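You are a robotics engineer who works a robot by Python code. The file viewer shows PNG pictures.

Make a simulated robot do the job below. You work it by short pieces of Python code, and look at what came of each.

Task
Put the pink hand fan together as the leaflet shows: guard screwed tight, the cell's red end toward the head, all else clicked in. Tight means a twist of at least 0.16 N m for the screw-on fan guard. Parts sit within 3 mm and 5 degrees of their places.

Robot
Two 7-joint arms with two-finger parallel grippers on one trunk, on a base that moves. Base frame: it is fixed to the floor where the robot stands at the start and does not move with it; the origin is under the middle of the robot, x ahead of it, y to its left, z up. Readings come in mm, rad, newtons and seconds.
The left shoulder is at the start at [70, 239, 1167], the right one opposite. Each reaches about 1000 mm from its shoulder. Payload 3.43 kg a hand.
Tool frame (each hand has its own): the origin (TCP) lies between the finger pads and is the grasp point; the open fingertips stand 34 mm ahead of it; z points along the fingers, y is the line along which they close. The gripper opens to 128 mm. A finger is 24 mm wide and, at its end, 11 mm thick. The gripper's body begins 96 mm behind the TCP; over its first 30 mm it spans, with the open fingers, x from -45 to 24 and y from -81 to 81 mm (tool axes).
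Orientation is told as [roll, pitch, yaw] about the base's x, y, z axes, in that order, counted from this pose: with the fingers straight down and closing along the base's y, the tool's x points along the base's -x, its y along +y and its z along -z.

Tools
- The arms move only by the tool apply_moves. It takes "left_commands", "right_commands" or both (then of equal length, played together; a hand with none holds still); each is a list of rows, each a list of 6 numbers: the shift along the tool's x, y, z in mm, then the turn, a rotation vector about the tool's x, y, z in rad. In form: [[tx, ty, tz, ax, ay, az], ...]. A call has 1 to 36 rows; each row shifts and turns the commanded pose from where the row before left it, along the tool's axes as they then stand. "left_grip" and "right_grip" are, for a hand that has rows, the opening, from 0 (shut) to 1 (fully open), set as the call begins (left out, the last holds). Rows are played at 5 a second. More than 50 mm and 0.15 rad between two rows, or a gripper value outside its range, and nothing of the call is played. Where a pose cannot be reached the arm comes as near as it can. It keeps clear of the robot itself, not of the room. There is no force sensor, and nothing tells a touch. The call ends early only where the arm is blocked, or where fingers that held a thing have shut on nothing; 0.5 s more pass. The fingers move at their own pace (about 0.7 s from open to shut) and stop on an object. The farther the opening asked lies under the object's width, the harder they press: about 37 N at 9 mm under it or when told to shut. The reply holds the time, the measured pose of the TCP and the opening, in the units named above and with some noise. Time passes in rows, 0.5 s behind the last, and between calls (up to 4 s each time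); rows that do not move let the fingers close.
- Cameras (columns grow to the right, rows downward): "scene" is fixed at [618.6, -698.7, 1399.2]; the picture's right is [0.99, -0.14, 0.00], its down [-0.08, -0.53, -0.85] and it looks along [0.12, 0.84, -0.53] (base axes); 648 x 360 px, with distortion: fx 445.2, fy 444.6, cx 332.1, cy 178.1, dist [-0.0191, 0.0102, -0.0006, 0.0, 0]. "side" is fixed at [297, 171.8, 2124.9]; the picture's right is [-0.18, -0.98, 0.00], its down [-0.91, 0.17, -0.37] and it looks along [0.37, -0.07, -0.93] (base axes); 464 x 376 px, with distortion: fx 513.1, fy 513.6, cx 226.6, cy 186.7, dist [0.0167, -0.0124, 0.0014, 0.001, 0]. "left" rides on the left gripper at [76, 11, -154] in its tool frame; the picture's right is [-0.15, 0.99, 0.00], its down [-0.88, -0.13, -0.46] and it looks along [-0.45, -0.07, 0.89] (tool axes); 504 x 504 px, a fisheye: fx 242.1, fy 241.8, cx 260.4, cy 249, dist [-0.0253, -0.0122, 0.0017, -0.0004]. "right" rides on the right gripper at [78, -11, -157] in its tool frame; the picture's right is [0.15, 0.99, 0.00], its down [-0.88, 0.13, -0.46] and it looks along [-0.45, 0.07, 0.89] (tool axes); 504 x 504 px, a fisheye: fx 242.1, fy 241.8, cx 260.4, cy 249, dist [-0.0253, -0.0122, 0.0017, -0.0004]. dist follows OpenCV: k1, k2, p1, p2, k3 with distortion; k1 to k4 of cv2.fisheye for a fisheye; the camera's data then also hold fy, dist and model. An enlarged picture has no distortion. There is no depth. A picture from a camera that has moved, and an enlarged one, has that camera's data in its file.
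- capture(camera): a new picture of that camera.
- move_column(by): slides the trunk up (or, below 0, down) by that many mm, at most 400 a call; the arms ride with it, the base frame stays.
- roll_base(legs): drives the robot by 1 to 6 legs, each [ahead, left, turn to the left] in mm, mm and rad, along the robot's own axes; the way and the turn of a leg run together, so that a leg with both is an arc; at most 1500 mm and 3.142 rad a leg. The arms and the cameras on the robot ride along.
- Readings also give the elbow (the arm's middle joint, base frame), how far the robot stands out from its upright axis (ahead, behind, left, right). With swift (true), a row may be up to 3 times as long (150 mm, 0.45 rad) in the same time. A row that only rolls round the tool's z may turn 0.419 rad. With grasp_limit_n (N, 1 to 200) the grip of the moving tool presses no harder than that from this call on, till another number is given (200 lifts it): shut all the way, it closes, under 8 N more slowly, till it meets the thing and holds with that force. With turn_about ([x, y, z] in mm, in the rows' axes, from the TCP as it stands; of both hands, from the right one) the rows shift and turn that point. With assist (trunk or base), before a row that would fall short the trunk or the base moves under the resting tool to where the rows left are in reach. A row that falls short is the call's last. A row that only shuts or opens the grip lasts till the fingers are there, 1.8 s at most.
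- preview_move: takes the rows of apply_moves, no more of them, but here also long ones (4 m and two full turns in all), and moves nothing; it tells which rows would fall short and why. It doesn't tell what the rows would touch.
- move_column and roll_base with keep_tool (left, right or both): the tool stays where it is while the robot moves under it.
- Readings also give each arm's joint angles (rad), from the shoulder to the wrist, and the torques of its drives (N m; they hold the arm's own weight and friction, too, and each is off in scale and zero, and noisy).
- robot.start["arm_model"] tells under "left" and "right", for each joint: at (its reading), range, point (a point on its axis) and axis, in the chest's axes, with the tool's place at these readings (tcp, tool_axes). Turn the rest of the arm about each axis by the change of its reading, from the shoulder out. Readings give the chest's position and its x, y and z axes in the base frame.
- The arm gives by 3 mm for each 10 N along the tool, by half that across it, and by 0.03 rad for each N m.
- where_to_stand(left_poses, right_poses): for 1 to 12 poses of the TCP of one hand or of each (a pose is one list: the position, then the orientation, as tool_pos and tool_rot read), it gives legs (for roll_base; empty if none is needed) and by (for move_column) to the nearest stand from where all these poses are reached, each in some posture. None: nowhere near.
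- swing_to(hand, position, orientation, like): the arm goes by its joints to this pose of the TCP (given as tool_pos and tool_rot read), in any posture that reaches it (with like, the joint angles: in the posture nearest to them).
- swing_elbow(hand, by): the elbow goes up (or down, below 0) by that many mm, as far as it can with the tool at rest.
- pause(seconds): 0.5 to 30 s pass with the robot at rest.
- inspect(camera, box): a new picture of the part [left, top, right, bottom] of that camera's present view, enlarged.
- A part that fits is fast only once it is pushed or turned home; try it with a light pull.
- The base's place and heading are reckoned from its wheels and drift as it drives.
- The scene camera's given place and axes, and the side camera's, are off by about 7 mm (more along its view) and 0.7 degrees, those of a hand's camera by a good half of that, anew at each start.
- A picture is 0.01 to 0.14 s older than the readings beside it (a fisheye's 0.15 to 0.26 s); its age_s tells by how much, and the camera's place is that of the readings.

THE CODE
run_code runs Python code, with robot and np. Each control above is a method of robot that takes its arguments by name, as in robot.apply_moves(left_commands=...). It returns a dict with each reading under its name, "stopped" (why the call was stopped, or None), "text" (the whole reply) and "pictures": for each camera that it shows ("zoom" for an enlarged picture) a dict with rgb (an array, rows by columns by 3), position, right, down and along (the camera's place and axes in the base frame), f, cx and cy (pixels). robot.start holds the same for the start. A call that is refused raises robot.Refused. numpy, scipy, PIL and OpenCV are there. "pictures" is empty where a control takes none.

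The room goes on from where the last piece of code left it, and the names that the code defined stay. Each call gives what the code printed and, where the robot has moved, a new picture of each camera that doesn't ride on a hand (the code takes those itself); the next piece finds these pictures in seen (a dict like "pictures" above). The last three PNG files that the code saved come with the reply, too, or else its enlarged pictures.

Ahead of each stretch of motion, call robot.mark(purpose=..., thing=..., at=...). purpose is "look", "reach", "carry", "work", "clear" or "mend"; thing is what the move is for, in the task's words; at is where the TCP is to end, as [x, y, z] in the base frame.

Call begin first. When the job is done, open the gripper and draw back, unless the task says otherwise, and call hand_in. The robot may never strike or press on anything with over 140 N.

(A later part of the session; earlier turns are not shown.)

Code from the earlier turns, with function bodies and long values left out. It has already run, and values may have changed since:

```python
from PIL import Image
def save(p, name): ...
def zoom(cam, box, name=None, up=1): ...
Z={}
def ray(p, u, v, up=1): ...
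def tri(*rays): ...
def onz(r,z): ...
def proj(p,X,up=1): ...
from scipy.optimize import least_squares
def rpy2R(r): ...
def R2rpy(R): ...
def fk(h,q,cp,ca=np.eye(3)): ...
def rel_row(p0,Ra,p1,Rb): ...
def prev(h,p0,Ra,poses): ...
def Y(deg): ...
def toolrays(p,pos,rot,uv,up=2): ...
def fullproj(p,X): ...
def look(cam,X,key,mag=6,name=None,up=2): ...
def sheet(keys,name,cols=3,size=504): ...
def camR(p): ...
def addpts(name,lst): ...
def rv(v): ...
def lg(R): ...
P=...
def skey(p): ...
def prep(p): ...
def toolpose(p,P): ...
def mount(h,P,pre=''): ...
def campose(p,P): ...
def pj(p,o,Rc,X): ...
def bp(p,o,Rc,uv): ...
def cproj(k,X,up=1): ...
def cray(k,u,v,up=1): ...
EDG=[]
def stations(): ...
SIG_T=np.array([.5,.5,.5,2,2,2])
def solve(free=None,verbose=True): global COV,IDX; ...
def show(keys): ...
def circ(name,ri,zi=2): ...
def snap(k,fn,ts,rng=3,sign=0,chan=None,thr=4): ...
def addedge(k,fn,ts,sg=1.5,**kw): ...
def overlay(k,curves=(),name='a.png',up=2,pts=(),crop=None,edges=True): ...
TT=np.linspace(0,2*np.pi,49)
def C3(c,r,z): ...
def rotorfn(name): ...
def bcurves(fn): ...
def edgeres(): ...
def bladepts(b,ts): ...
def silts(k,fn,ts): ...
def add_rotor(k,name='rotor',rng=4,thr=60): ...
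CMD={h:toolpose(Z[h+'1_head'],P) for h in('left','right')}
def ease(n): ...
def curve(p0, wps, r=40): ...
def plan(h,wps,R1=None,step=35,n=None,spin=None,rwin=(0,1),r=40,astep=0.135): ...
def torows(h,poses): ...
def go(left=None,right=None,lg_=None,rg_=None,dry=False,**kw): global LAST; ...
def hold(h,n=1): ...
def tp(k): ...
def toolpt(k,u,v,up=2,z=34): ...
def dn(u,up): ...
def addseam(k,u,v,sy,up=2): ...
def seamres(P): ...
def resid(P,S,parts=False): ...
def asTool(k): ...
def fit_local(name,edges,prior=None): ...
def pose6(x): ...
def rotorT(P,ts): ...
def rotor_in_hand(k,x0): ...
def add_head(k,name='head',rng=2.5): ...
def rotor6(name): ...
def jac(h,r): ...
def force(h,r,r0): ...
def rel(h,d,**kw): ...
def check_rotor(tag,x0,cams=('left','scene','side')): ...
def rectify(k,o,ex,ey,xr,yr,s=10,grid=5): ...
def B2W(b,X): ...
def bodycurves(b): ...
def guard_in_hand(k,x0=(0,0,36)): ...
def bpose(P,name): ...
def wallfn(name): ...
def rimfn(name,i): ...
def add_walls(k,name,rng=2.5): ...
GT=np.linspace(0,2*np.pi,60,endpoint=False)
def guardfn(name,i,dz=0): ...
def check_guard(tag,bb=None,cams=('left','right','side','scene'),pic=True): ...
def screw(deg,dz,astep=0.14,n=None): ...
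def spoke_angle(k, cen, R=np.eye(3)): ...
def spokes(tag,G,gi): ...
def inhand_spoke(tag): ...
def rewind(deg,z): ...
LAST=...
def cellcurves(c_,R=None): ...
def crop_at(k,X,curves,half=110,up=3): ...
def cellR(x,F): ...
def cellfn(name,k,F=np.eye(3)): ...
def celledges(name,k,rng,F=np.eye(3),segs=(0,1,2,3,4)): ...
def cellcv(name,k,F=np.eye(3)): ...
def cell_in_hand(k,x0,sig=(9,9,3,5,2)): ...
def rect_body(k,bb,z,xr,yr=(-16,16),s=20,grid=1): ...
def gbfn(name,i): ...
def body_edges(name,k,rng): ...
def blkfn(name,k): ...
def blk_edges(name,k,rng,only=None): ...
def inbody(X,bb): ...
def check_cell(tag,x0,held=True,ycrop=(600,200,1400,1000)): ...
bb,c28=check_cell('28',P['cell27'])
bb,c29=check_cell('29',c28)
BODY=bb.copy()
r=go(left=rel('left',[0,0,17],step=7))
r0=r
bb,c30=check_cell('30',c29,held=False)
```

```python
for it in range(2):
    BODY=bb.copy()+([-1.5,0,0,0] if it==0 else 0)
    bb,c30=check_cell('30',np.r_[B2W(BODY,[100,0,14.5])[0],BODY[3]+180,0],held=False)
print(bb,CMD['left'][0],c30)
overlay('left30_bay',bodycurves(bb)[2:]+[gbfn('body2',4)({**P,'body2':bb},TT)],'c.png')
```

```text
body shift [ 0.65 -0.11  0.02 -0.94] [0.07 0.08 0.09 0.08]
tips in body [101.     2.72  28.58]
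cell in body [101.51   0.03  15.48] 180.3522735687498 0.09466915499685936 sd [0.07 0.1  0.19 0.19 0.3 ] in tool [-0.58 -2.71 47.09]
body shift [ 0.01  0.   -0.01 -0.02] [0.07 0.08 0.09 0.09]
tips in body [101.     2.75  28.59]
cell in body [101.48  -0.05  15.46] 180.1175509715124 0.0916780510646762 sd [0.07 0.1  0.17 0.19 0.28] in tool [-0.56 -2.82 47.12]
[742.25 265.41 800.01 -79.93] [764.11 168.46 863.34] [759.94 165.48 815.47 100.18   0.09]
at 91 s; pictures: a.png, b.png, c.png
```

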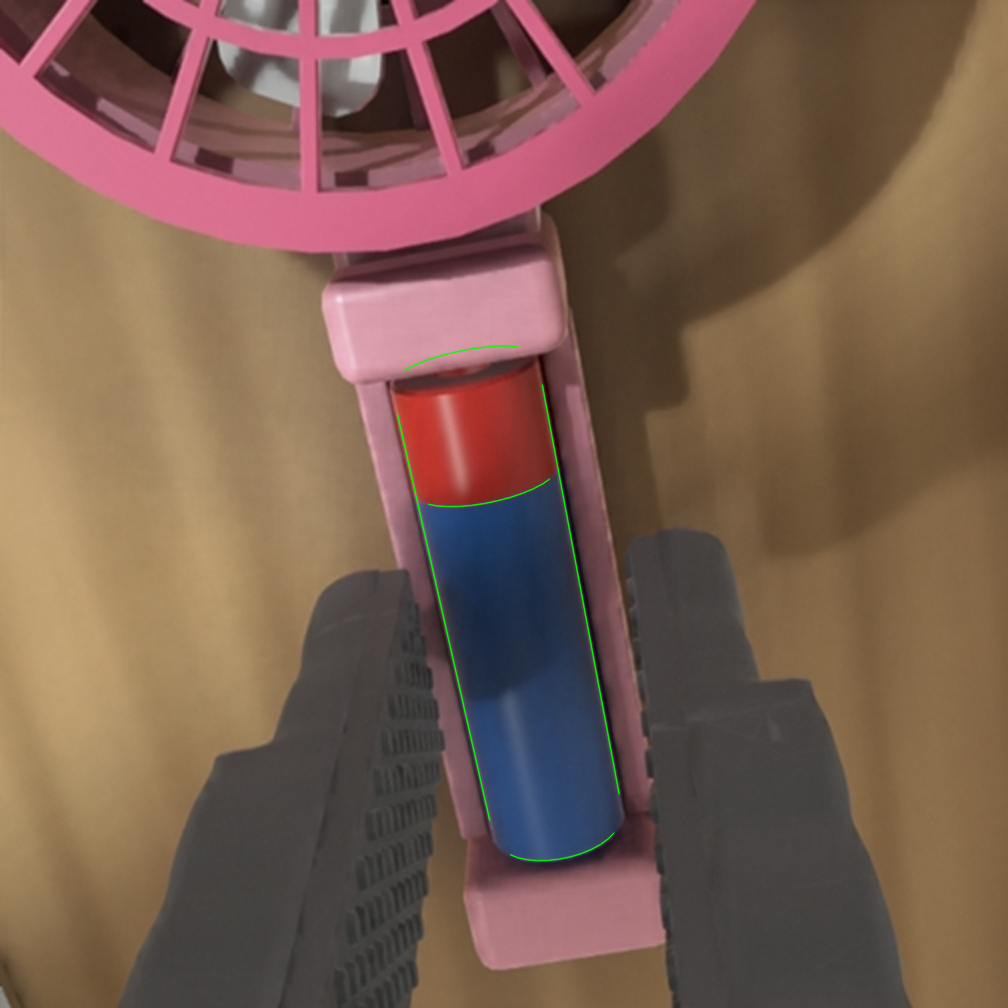

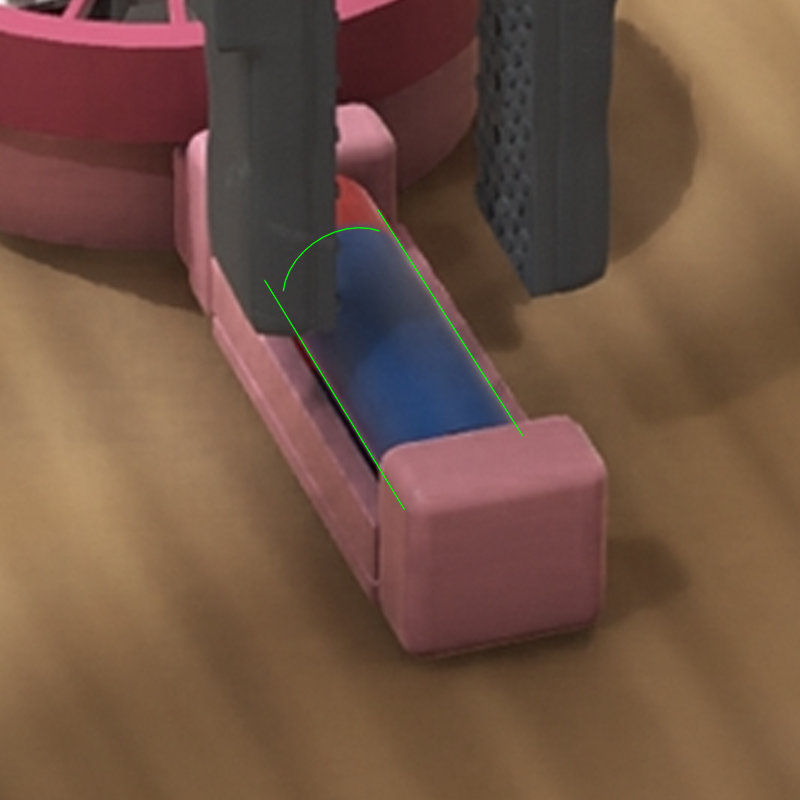

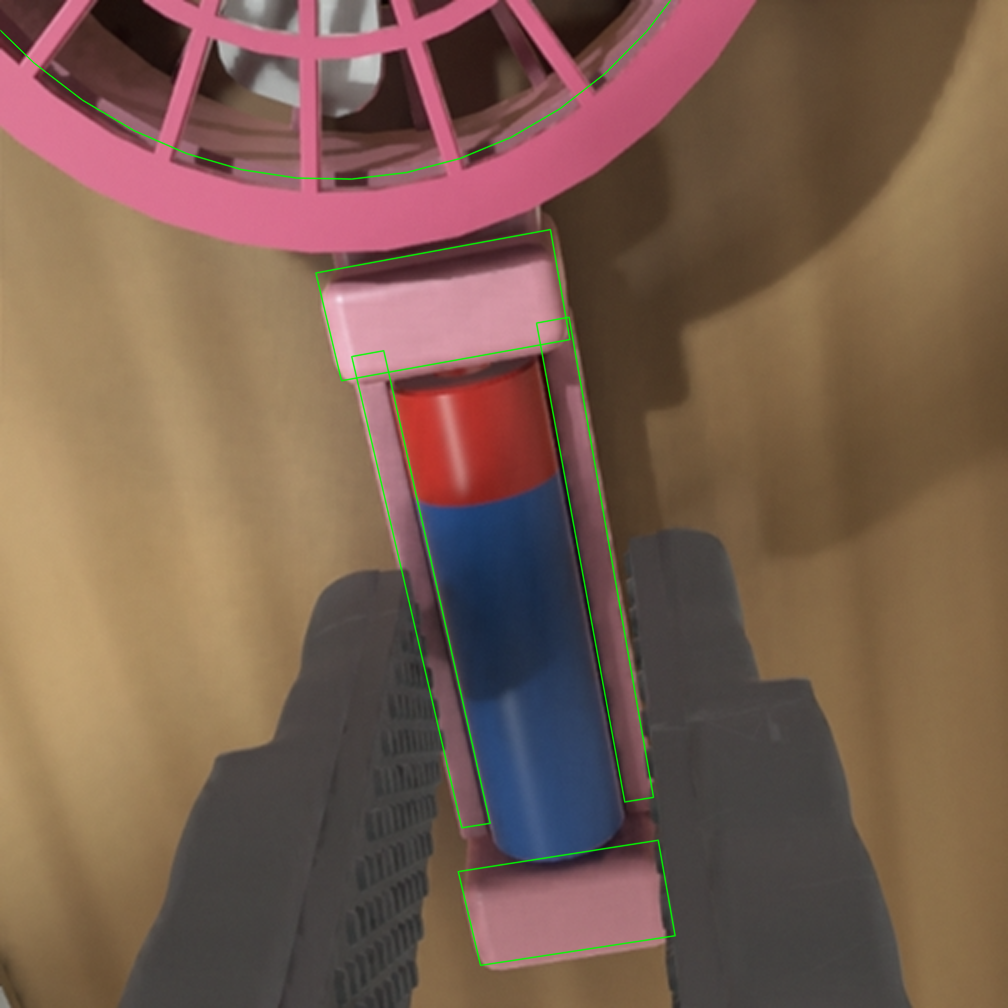

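```python
def gout(name,k,rng): return [(k,gbfn(name,3))+snap(k,gbfn(name,3),GT,rng=rng,sign=-1,chan=[1,-2,1.5],thr=10)]
def fit_station(tag,name='_b'):
    kb,kh='left%s_bay'%tag,'left%s_head'%tag;s=skey(Z[kb]);P[s]=np.zeros(6);pr=(np.zeros(6),SIG_T*1.5)
    for rng in(12,5): fit_local(s,gout(name,kb,rng)+gout(name,kh,rng),pr)
    for rng in(2.5,2): o=fit_local(s,gout(name,kb,rng)+gout(name,kh,rng)+body_edges(name,kh,rng)[:1]+body_edges(name,kb,rng)[:1]+blk_edges(name,kb,rng,[3]),pr)
    return o
def check_body(tag,bb,take=True):
    BC=B2W(bb,[95,0,18])[0]
    if take:
        look('left',BC,'left%s_bay'%tag,mag=4);look('left',bb[:3]+[0,0,34],'left%s_head'%tag,mag=3.3)
        for cam in('scene','side'): look(cam,BC,cam+tag+'_bay');look(cam,bb[:3]+[0,0,30],cam+tag+'_head')
    K=lambda c_,w:c_+tag+'_'+w
    P['_b']=bb.copy()
    for rng in(7,4,2):
        o=fit_local('_b',(body_edges('_b',K('scene','bay'),rng)[1:] if rng<3 else gout('_b',K('side','head'),rng))+body_edges('_b',K('scene','head'),rng)[:1]+blk_edges('_b',K('scene','bay'),rng,[2])+body_edges('_b',K('side','head'),rng)[:1]+blk_edges('_b',K('side','bay'),rng,[3])+blkside('_b',K('scene','bay'),rng),(bb,np.array([5,5,.3,3])))
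    print('body',o[0],'shift',o[0]-bb,o[1]);return o[0].copy()
def blkside(name,k,rng):
    # upright silhouette edges of the end block, as seen from the scene camera
    bb=bpose(P,name);oc=inbody(campose(Z[k],P)[0],bb);d=np.array([140,0])-oc[:2];d/=np.linalg.norm(d);n=np.array([d[1],-d[0]]);n*=np.sign(n[1])
    def fn(P,ts):
        sg=np.where(ts<1,1,-1);f=ts%1;nx=sg*n[0];x=np.where(nx>0,145.5,135.8)+2.5*nx
        return B2W(bpose(P,name),np.c_[x,sg*(10.97+2.5*n[1]),17.5+sg*(f-.5)*8])
    e=(k,fn)+snap(k,fn,np.r_[np.linspace(.02,.98,8),1+np.linspace(.02,.98,8)][:8],rng=rng,sign=-1,chan=[1,-2,1.5],thr=4)
    return [e] if len(e[2]) else []
def check_cell(tag,x0,take=True):
    bb=check_body(tag,BODY,take);K=lambda c_,w:c_+tag+'_'+w;o=fit_station(tag)
    t,R=toolpose(Z[K('left','bay')],P);print('tips in body',inbody(t+34*R[:,2],bb),o[0],o[2:])
    P['_c']=np.r_[B2W(bb,x0)[0],bb[3]+180,0];x0=P['_c'].copy()
    for rng in(6,3,2): o=fit_local('_c',celledges('_c',K('left','bay'),rng,segs=(0,1,2,3))+celledges('_c',K('scene','bay'),rng,segs=(0,1,2)),(x0,np.array([3,3,3,1,1])))
    print('cell in body',inbody(o[0],bb),o[0][3]-bb[3],o[0][4],'sd',o[1],'in tool',R.T@(o[0][:3]-t))
    overlay(K('left','bay'),cellcv('_c',K('left','bay'))+[gbfn('_b',3)(P,TT)],'a.png');overlay(K('scene','bay'),cellcv('_c',K('scene','bay'))[:3],'b.png',3,crop=(600,200,1400,1000))
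    return P.pop('_b'),P.pop('_c')
BODY=bb.copy();bb,c30=check_cell('30',[100,0,14.5],take=False);BODY=bb.copy()
robot.mark(purpose='work',thing='cell',at=[760,167,855])
Rk=CMD['left'][1]
go(left=[(np.array([762.3,167.8,863.3]),Rk),(np.array([760.3,167.2,863]),Rk)],lg_=0)
r=go(left=plan('left',[[760.3,167.2,849.5]],step=3.5));print(force('left',r,r0))
bb,c31=check_cell('31',[100,0,r['left_tool_pos'][2]-843])
```

```text
body [742.25 265.4  800.   -79.88] shift [-0.   -0.   -0.01  0.05] [0.07 0.08 0.09 0.06]
tips in body [101.     2.66  28.6 ] [0. 0. 0. 0. 0. 0.] (np.float64(0.7499999999999988), 121)
cell in body [101.48  -0.14  15.47] 180.04758658384864 0.09742666699925326 sd [0.07 0.1  0.18 0.19 0.28] in tool [-0.56 -2.81 47.12]
t 91.6 rows 2 stopped None
  left pos [758.9, 166.7, 861.7] rot [0.002, -0.001, -1.428] w 0.0 err [-1.4 -0.5 -1.3] [-0.71 -2.12  0.59]
   q [1.831, 0.827, -2.119, 2.115, -1.607, 1.176, 2.955] tau [19.26, -2.7, 6.77, 0.23, 0.22, -0.15, -0.2] elbow [618.7, 451.1, 1232.6] chest [254.5, -87.8, 1167.4]
t 93.1 rows 7 stopped None
  left pos [758.8, 167.9, 855.4] rot [0.005, 0.002, -1.43] w 0.0 err [-1.5  0.7  5.9] [ 2.69 -4.67 -1.41]
   q [1.813, 0.824, -2.119, 2.108, -1.625, 1.169, 2.958] tau [12.83, -3.52, 3.25, 0.26, -0.06, -0.98, -0.19] elbow [624.9, 451.2, 1223.6] chest [254.0, -87.6, 1166.6]
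[  1.51  -2.87 -14.76]
body [742.22 265.39 800.   -79.88] shift [-0.03 -0.01  0.    0.  ] [0.08 0.08 0.1  0.06]
tips in body [98.83 -0.63 21.4 ] [0. 0. 0. 0. 0. 0.] (np.float64(0.999999999999992), 58)
cell in body [98.54  0.8  11.18] 181.1775488176939 -3.0161257976768905 sd [0.14 0.27 0.38 0.41 1.22] in tool [ 0.32  1.37 44.23]
at 93 s; pictures: scene, side, a.png, b.png
```

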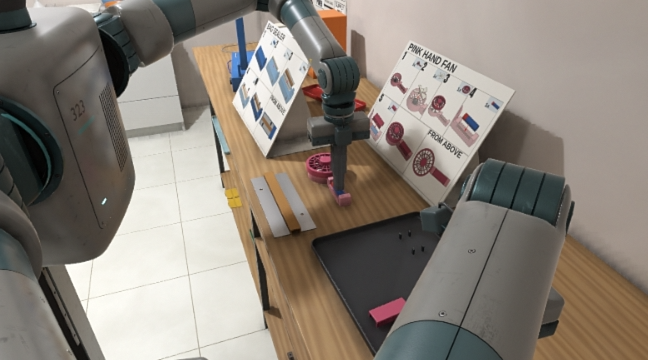

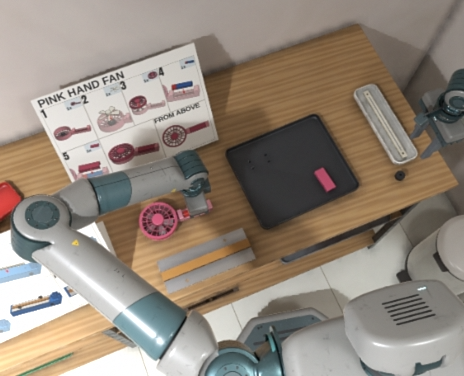

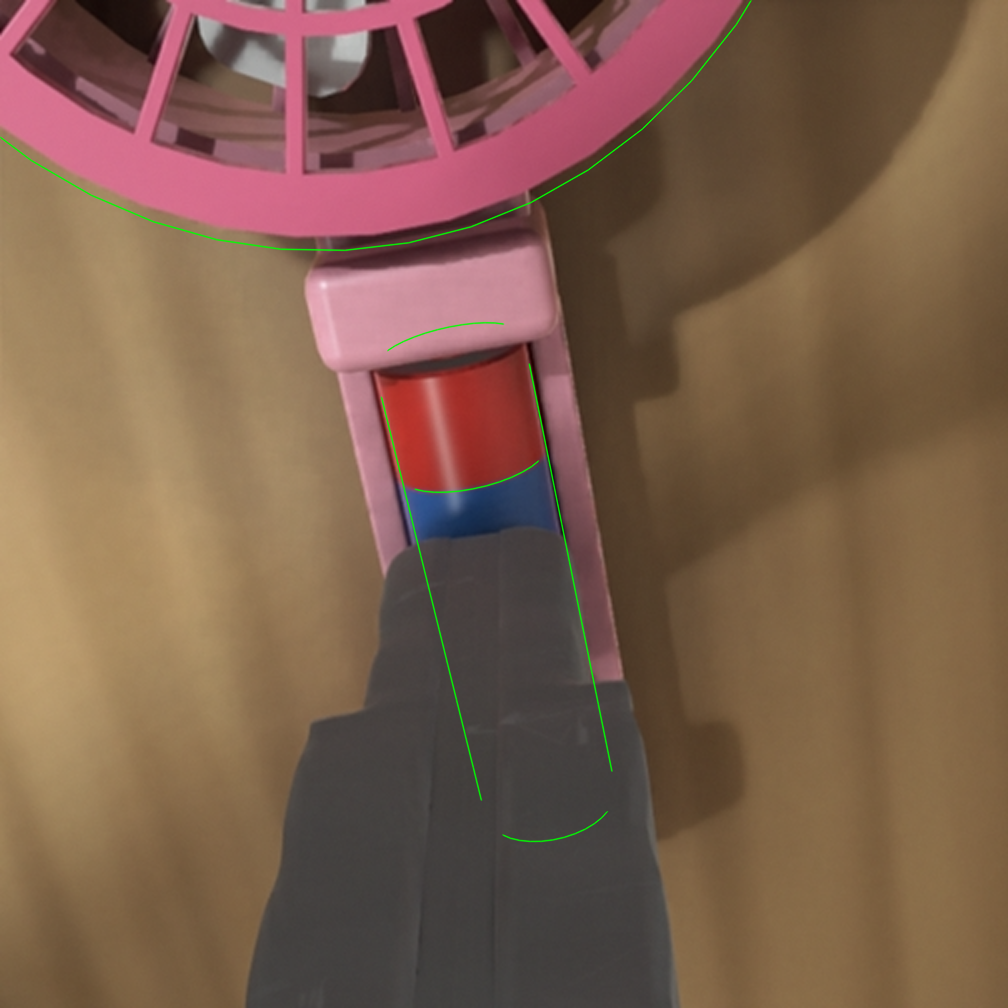

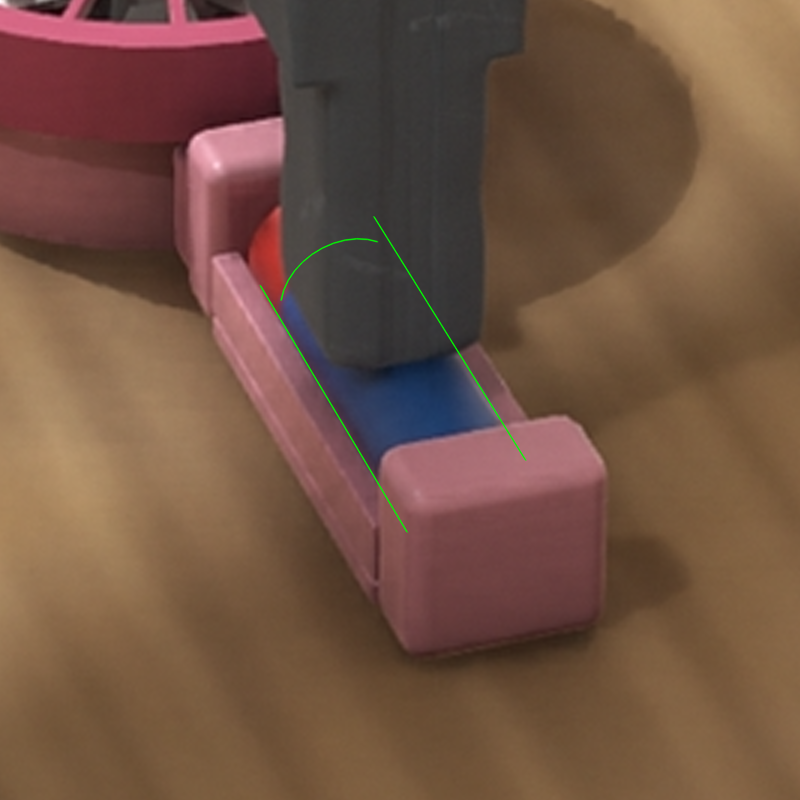

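```python
def fit_local(name,edges,prior=None):
    x0=P[name].copy();edges=[e for e in edges if len(e[2])]
    def f(x):
        Q=dict(P);Q[name]=x
        r=[((pj(Z[k],*campose(Z[k],Q),fn(Q,ts))-uv)*nn).sum(1) for k,fn,ts,uv,nn in edges]
        if prior is not None: r.append((x-prior[0])/prior[1])
        return np.concatenate(r)
    s=least_squares(lambda d:f(x0+d-1),np.ones(len(x0)),loss='soft_l1',f_scale=.7,diff_step=1e-4);P[name]=x0+s.x-1
    sd=np.sqrt(np.diag(np.linalg.pinv(s.jac.T@s.jac)))
    return P[name],sd,np.median(np.abs(s.fun)),len(s.fun)
check_cell('30',[100,0,14.5],take=False);check_cell('31',[100,0,12.2],take=False)
go(left=plan('left',[[760.3,167.0,859]],step=5))
Rk=Y(279.3)
pl=[(np.array([760.4,166.9,858.5]),Y(278.8))]*2+[(np.array([760.5,166.8,z]),Rk) for z in(856,852.5,849.5,848.0)]
r=go(left=pl,lg_=27);r0=r
bb,c32=check_cell('32',[100,0,12.2])
```

```text
body [742.24 265.41 800.   -79.88] shift [-0.01  0.    0.01  0.  ] [0.07 0.08 0.09 0.06]
tips in body [100.17   2.78  26.79] [-0.02  0.85 -1.81 -0.44  0.31 -0.17] (np.float64(0.10296894225601953), 151)
cell in body [100.14   0.13  14.76] 180.04224832292851 -0.37713151606097717 sd [0.07 0.09 0.15 0.18 0.27] in tool [-0.04 -2.68 46.02]
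body [742.22 265.39 800.   -79.88] shift [-0.03 -0.01  0.    0.  ] [0.08 0.08 0.1  0.06]
tips in body [100.36  -0.89  20.85] [ 0.03 -1.51 -0.55 -1.19  0.39  0.08] (np.float64(0.223522741331913), 140)
cell in body [99.62  0.62 11.71] 181.3203242143324 -3.2941609265595315 sd [0.12 0.26 0.37 0.38 1.18] in tool [ 0.78  1.43 43.15]
t 94.0 rows 2 stopped None
  left pos [758.4, 166.5, 858.7] rot [0.002, -0.001, -1.43] w 0.0 err [-1.9 -0.5 -0.3] [-0.71 -2.12 -1.41]
   q [1.819, 0.829, -2.114, 2.117, -1.616, 1.176, 2.958] tau [19.27, -0.49, 5.57, 1.44, 0.2, -0.1, -0.19] elbow [627.8, 452.2, 1227.4] chest [255.3, -87.2, 1166.3]
t 95.6 rows 6 stopped None
  left pos [760.7, 166.6, 847.5] rot [-0.001, -0.002, -1.413] w 26.8 err [ 0.2 -0.2 -0.5] [-2.13  0.67 -4.52]
   q [1.808, 0.819, -2.133, 2.101, -1.628, 1.155, 2.978] tau [18.39, -1.82, 6.62, 0.42, 0.03, -0.45, 0.02] elbow [625.9, 446.6, 1222.9] chest [255.5, -87.0, 1166.0]
body [742.25 265.38 800.   -79.85] shift [-0.   -0.02  0.01  0.03] [0.08 0.08 0.09 0.06]
tips in body [100.63  -0.38  14.39] [-1.04 -0.31  0.89  1.09  0.91  0.88] (np.float64(0.2119797791139164), 145)
cell in body [100.14   0.17  11.84] 180.69134361334739 -0.8064539201980384 sd [0.07 0.09 0.16 0.19 0.32] in tool [ 0.5   0.54 36.54]
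at 96 s; pictures: scene, side, a.png, b.png
```

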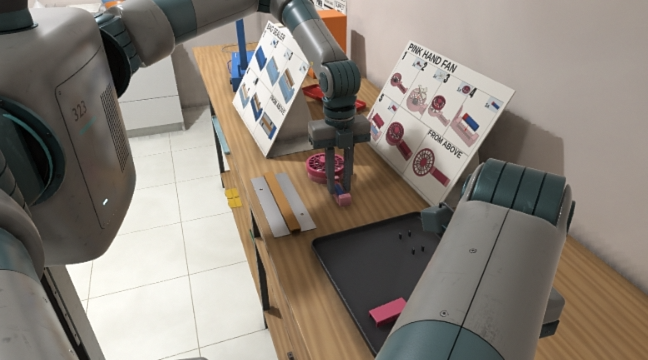

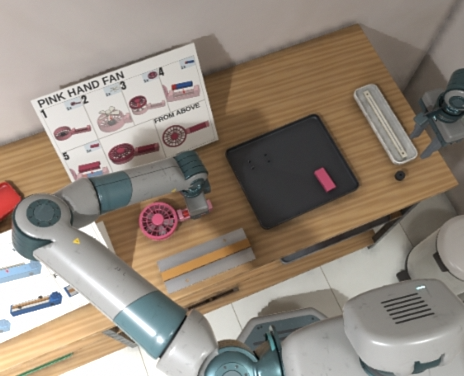

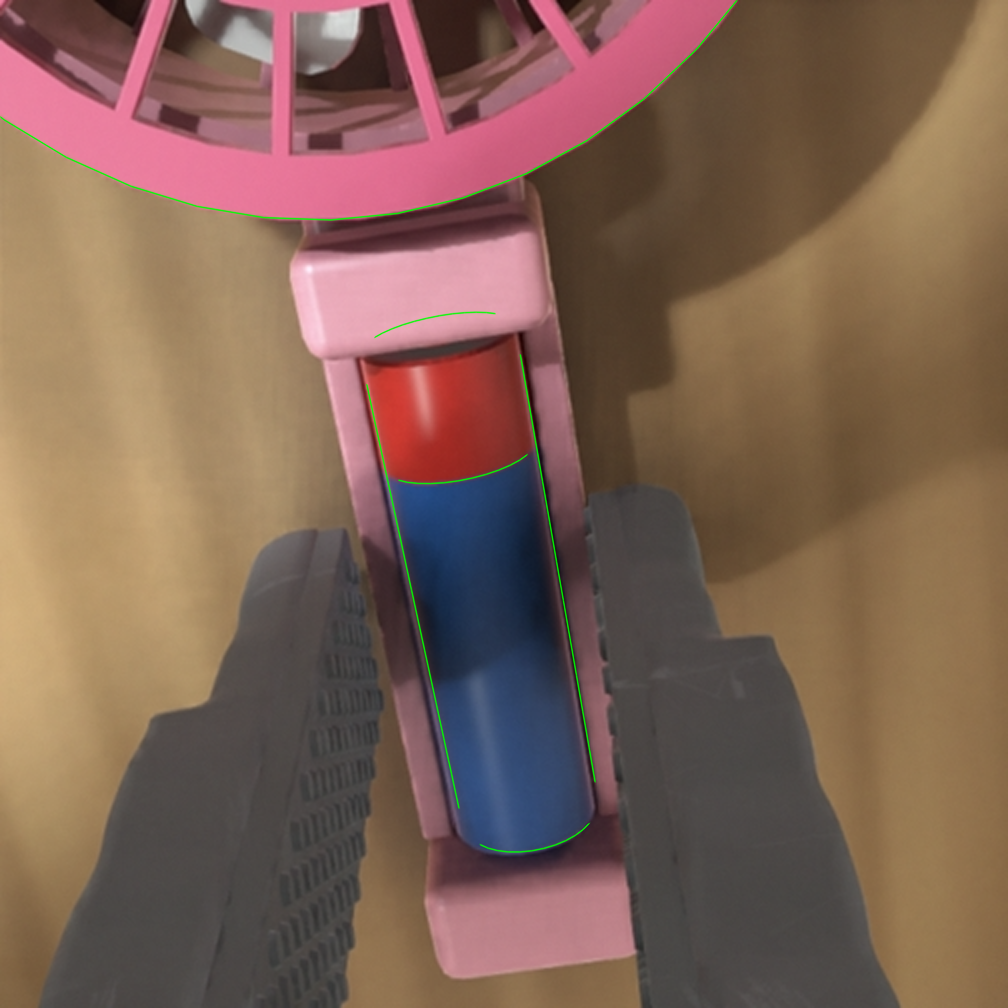

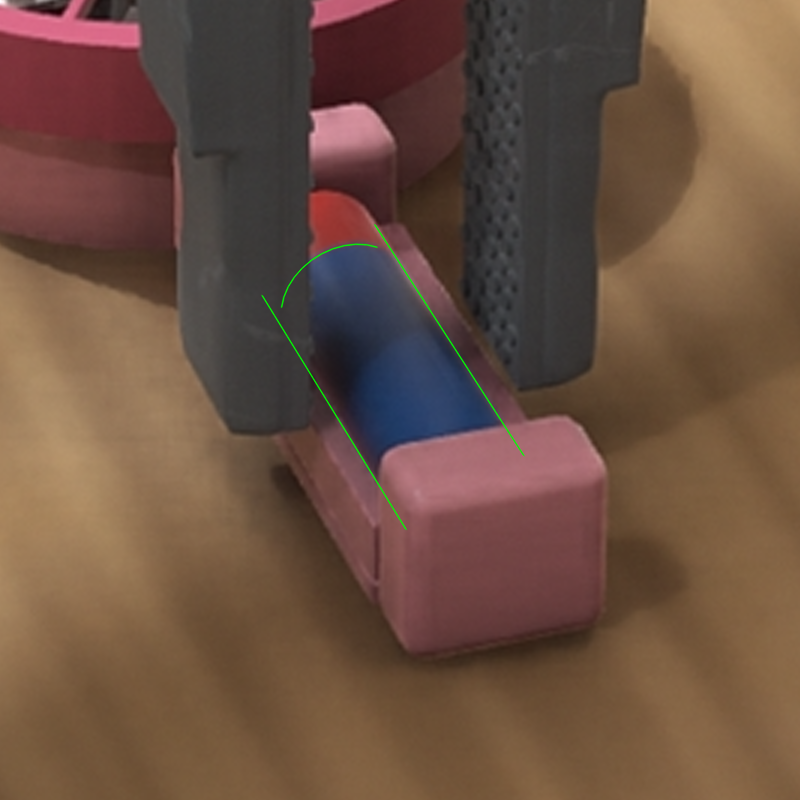

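```python
go(left=rel('left',[0.2,0,-0.7],n=1)*2,lg_=0,grasp_limit_n=15)
r=go(left=rel('left',[0,0,4.5],step=2));print(force('left',r,r0))
BC=B2W(BODY,[95,0,18])[0]
look('left',BC,'left33_bay',mag=4,name='a.png');look('scene',BC,'scene33_bay')
Image.fromarray(np.hstack([overlay(k,bodycurves(BODY)[-1:],None,3,crop=(600,200,1400,1000)) for k in('scene32_bay','scene33_bay')])).save('b.png')
```

```text
t 96.8 rows 2 stopped None
  left pos [760.6, 166.2, 847.2] rot [-0.003, 0.0, -1.41] w 17.0 err [-0.1 -0.6 -0.1] [-0.48  2.96 -1.52]
   q [1.806, 0.817, -2.133, 2.101, -1.63, 1.155, 2.979] tau [19.02, -2.75, 6.26, -0.21, 0.08, -0.44, -0.08] elbow [625.9, 446.6, 1222.9] chest [255.6, -87.1, 1166.0]
t 98.2 rows 4 stopped None
  left pos [758.6, 166.9, 852.0] rot [-0.003, -0.002, -1.41] w 17.0 err [-2.1  0.1  0.2] [-2.46  2.64 -1.52]
   q [1.812, 0.822, -2.128, 2.107, -1.623, 1.161, 2.976] tau [19.21, -0.65, 7.19, -0.05, 0.21, -0.12, -0.18] elbow [626.4, 448.4, 1224.5] chest [255.6, -87.1, 1166.0]
[-0.77  1.16  3.04]
at 98 s; pictures: scene, side, a.png, b.png
```

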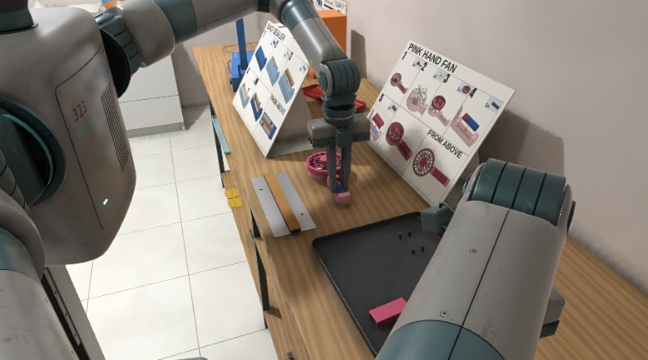

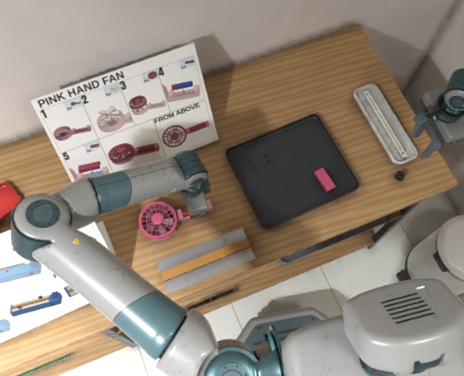

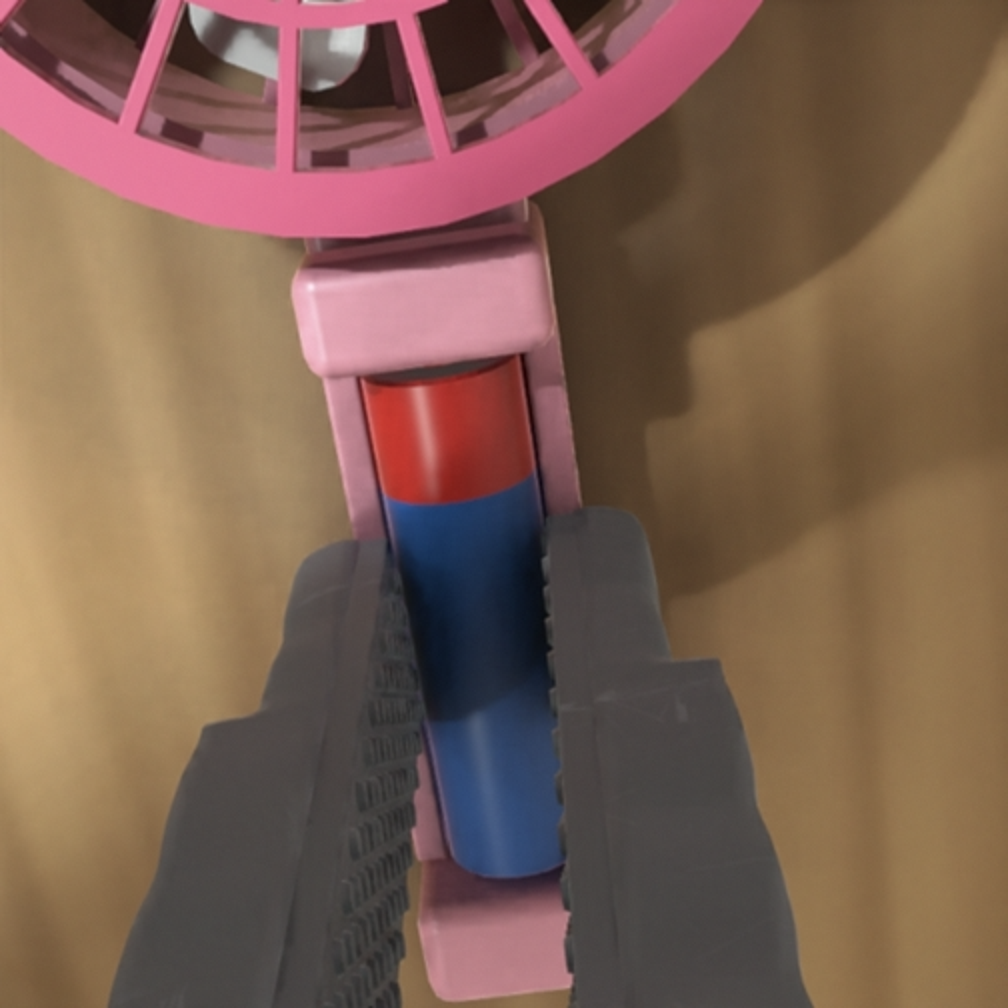

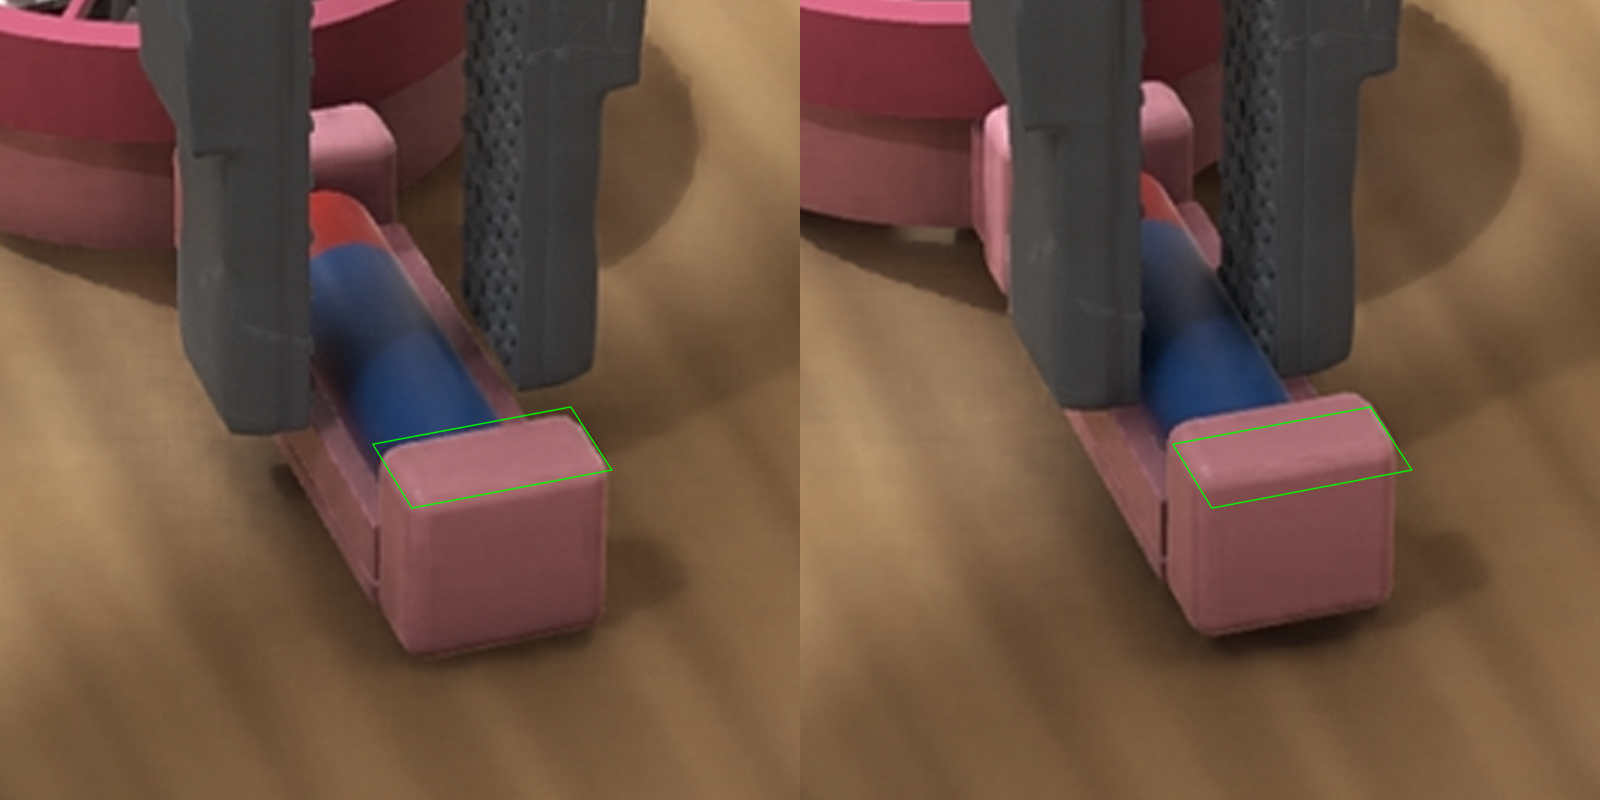

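```python
cs=np.array([P['Xc%d'%i] for i in range(1,5)]);cc=cs.mean(0);d=cs[0]+cs[1]-cs[2]-cs[3];ya=np.degrees(np.arctan2(d[1],d[0]));print(cc,ya)
go(left=rel('left',[0,0,-4.3],step=2.5))
robot.mark(purpose='clear',thing='cell',at=[760.5,167,890])
go(left=hold('left'),lg_=44)
p0=CMD['left'][0]
pl=plan('left',[[p0[0],p0[1],898],[cc[0],cc[1],898],[cc[0],cc[1],868]],Y(ya+180),step=36,r=28,rwin=(0.08,0.9))
if 'every row' in go(left=pl,dry=True):
    robot.mark(purpose='reach',thing='cell cover',at=[cc[0],cc[1],841.5])
    go(left=pl)
    look('left',cc,'left34_cover',mag=4,name='a.png')
    for cam in('scene','side'):
        look(cam,B2W(BODY,[95,0,18])[0],cam+'34_bay');look(cam,BODY[:3]+[0,0,30],cam+'34_head');look(cam,cc,cam+'34_cover')
    sheet(['scene34_bay','scene34_cover','side34_head','side34_cover'],'b.png',cols=2)
```

```text
[ 788.32 -202.84  815.44] 18.581713067798216
t 98.9 rows 2 stopped None
  left pos [760.4, 166.9, 847.0] rot [-0.001, 0.001, -1.41] w 17.0 err [-0.3  0.1 -0.5] [ 0.83  1.15 -1.52]
   q [1.805, 0.82, -2.129, 2.105, -1.632, 1.157, 2.979] tau [19.15, -1.68, 6.9, -0.3, -0.03, -0.42, -0.04] elbow [624.2, 450.2, 1223.4] chest [255.6, -87.0, 1166.0]
t 99.5 rows 1 stopped None
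  left pos [760.3, 166.7, 847.2] rot [-0.003, 0.001, -1.41] w 44.1 err [-0.4 -0.1 -0.3] [ 0.5   3.12 -1.52]
   q [1.805, 0.819, -2.129, 2.103, -1.63, 1.159, 2.979] tau [18.89, -2.28, 6.61, -0.15, 0.17, -0.28, -0.16] elbow [624.2, 450.2, 1223.4] chest [255.5, -87.2, 1166.0]
16 rows: every row is in reach
t 103.2 rows 16 stopped None
  left pos [786.4, -202.3, 868.8] rot [-0.002, 0.004, -2.815] w 44.1 err [-1.92  0.54  0.8 ] [ 3.17 -3.15  2.28]
   q [1.695, -0.012, -1.888, 1.592, -1.452, 1.253, 1.888] tau [24.61, 3.22, 6.92, -0.98, -0.09, -0.41, -0.09] elbow [746.7, 120.1, 1208.8] chest [254.7, -90.3, 1165.3]
at 103 s; pictures: scene, side, a.png, b.png
```

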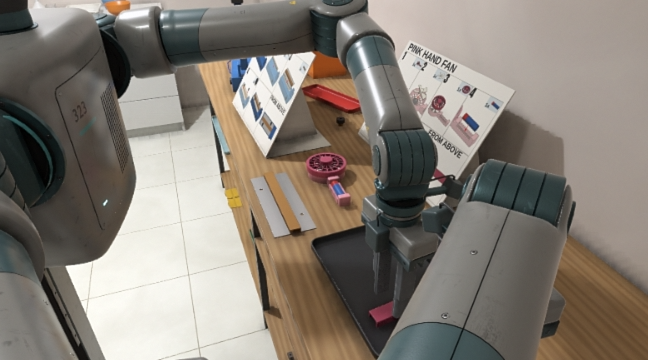

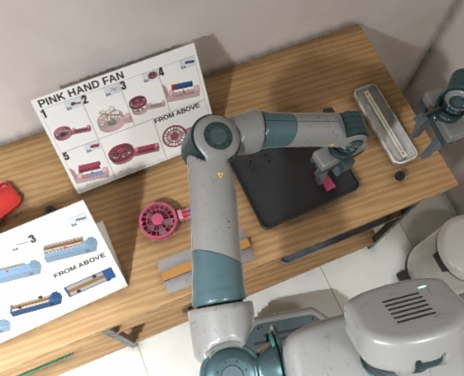

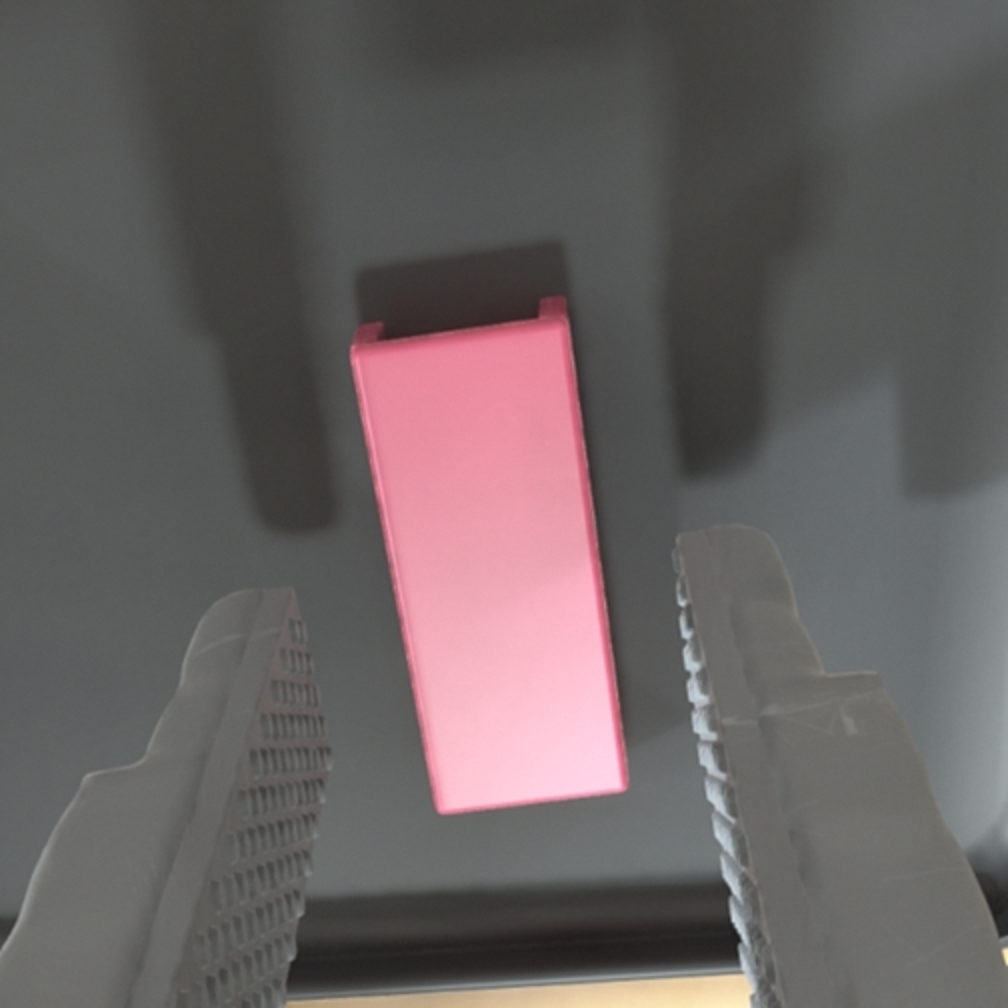

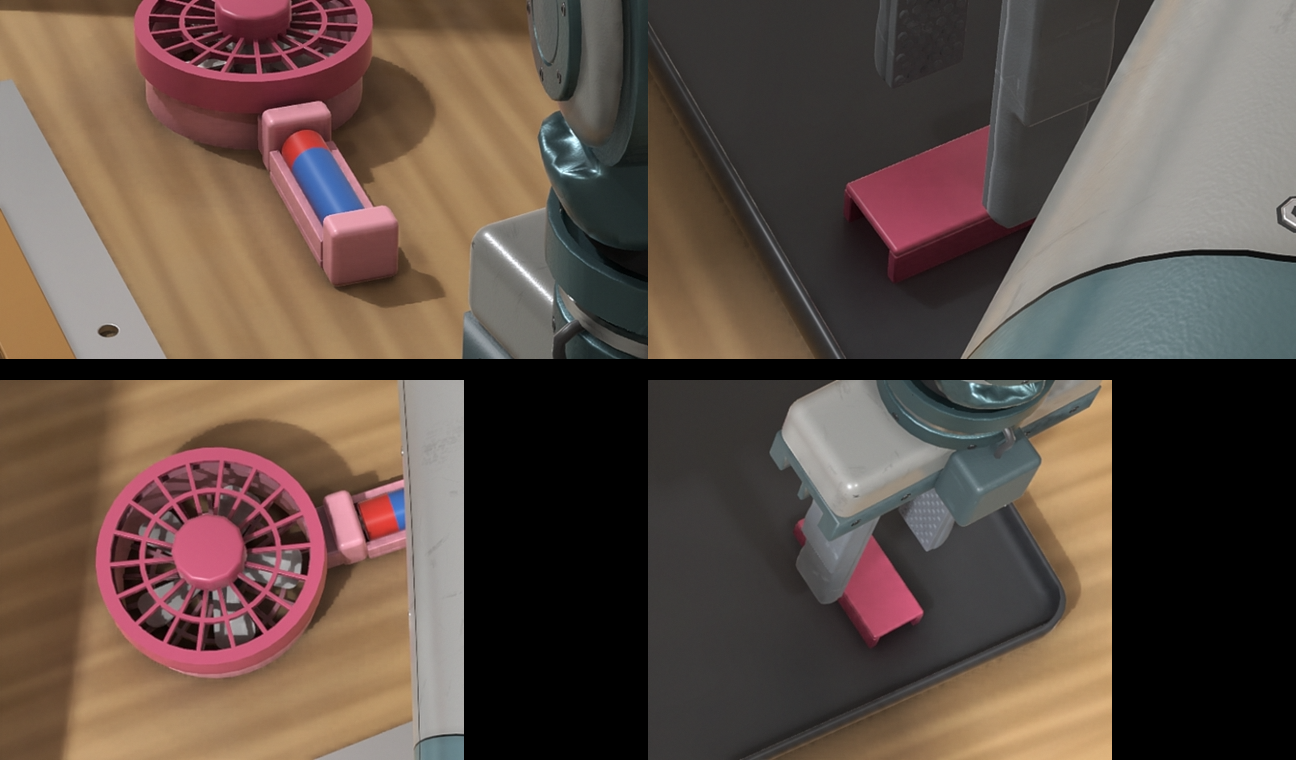

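```python
P['cover']=np.r_[cc[:2],816.0,ya,0];P['vshape']=np.array([32.8,13.45,2.6,12.6])
def coverfn(name,k,F=np.eye(3)):
    x=P[name];oc=cellR(x,F).T@(campose(Z[k],P)[0]-x[:3])
    N=np.array([[1,0],[0,1],[-1,0],[0,-1.]]);ext=np.array([32.8,13.45,32.8,13.45]);dd=N@oc[:2]-ext
    face=dd>0;nr=np.c_[np.full(4,oc[2]),-dd];nr/=np.linalg.norm(nr,axis=1)[:,None]
    def fn(P,ts):
        a,w,T,H=P['vshape'];i=np.floor(ts).astype(int);f=ts%1;r_=np.where(face[i]&(i%2==1),.3,.9)
        e=np.array([a,w,a,w])[i]-r_+r_*nr[i,0]
        z=np.where(face[i],-np.array([T,H,T,H])[i]+r_,-r_)+r_*nr[i,1]
        s=(f-.5)*np.where(i%2==1,60,np.where(face[i],10,21));n=N[i];x=P[name]
        return np.c_[e[:,None]*n+s[:,None]*np.c_[-n[:,1],n[:,0]],z]@cellR(x,F).T+x[:3]
    return fn
def coveredges(name,k,rng,F=np.eye(3),segs=(0,1,2,3),chan=[1,-.5,0],thr=10):
    fn=coverfn(name,k,F);ts=np.array([i+f for i in segs for f in np.linspace(.01,.99,20 if i%2 else 10)])
    e=(k,fn)+snap(k,fn,ts,rng=rng,sign=-1,chan=chan,thr=thr);return [e] if len(e[2]) else []
def covercv(name,k,F=np.eye(3)):
    fn=coverfn(name,k,F);return [fn(P,i+np.array([0,.999])) for i in range(4)]
s=skey(Z['left34_cover']);P[s]=np.zeros(6);n0=len(EDG)
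for rng in(8,3):
    del EDG[n0:]
    for k in['scene0_cover','side0_cover','left2_cover','left11_cover','right1_cover','left34_cover']: EDG.extend([e+(1.5,) for e in coveredges('cover',k,rng if k=='left34_cover' else 3)])
    solve(free=['cover','vshape',s],verbose=False)
solve();show(['cover','vshape','blk','body2','left',s]);t,R=tp('left34_cover');c=P['cover'];print('cover in tool',R.T@(c[:3]-t),CMD['left'][0])
Image.fromarray(np.vstack([np.hstack([crop_at(k,c[:3],covercv('cover',k),180,2) for k in ks]) for ks in(['scene0_cover','left2_cover'],['left11_cover','left34_cover'])])).save('a.png')
BODY=check_body('34',BODY+[1.5,0,0,-.9],take=False);P.pop('_b');overlay('scene34_bay',bodycurves(BODY)[2:],'b.png')
```

```text
rms pts 0.6765113254361539 fing 0.529581145532127
  out ('c1', 'side0_cover', 171, 144) [ 1.65 -2.  ]
  out ('c4', 'scene0_cover', 192, 182) [-0.49 -2.22]
  out ('hub', 'side0_rotor', 234, 186) [-2.21  0.28]
cover [ 788.29 -202.85  816.54   18.71    0.  ] +- [0.19 0.17 0.39 0.1  0.15]
vshape [32.88 13.48  2.95 12.8 ] +- [0.07 0.05 0.36 0.21]
blk [ 25.09   2.55  53.86  66.57 133.28 147.96] +- [0.21 0.29 0.16 0.1  0.12 0.15]
body2 [749.69 267.12 800.18 -82.04] +- [0.36 0.23 0.37 0.19]
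left [ 8.11  3.47 -7.52  0.32  1.7  -3.5 ] +- [0.28 0.2  0.34 0.81 1.12 0.76]
S_left_103.2 [ 0.42 -1.37  0.01 -0.28  0.83  0.38] +- [0.25 0.19 0.32 1.32 1.31 1.38]
left34_cover tool [ 786.82 -203.67  868.81] rpy mrad [   -2.       3.12 -2814.62] tips [ 786.9  -203.57  834.81]
cover in tool [ 1.49 -0.2  52.28] [ 788.32 -202.84  868.  ]
body [742.87 265.86 800.13 -80.66] shift [-0.88  0.45  0.13  0.13] [0.07 0.09 0.09 0.07]
at 103 s; pictures: a.png, b.png
```

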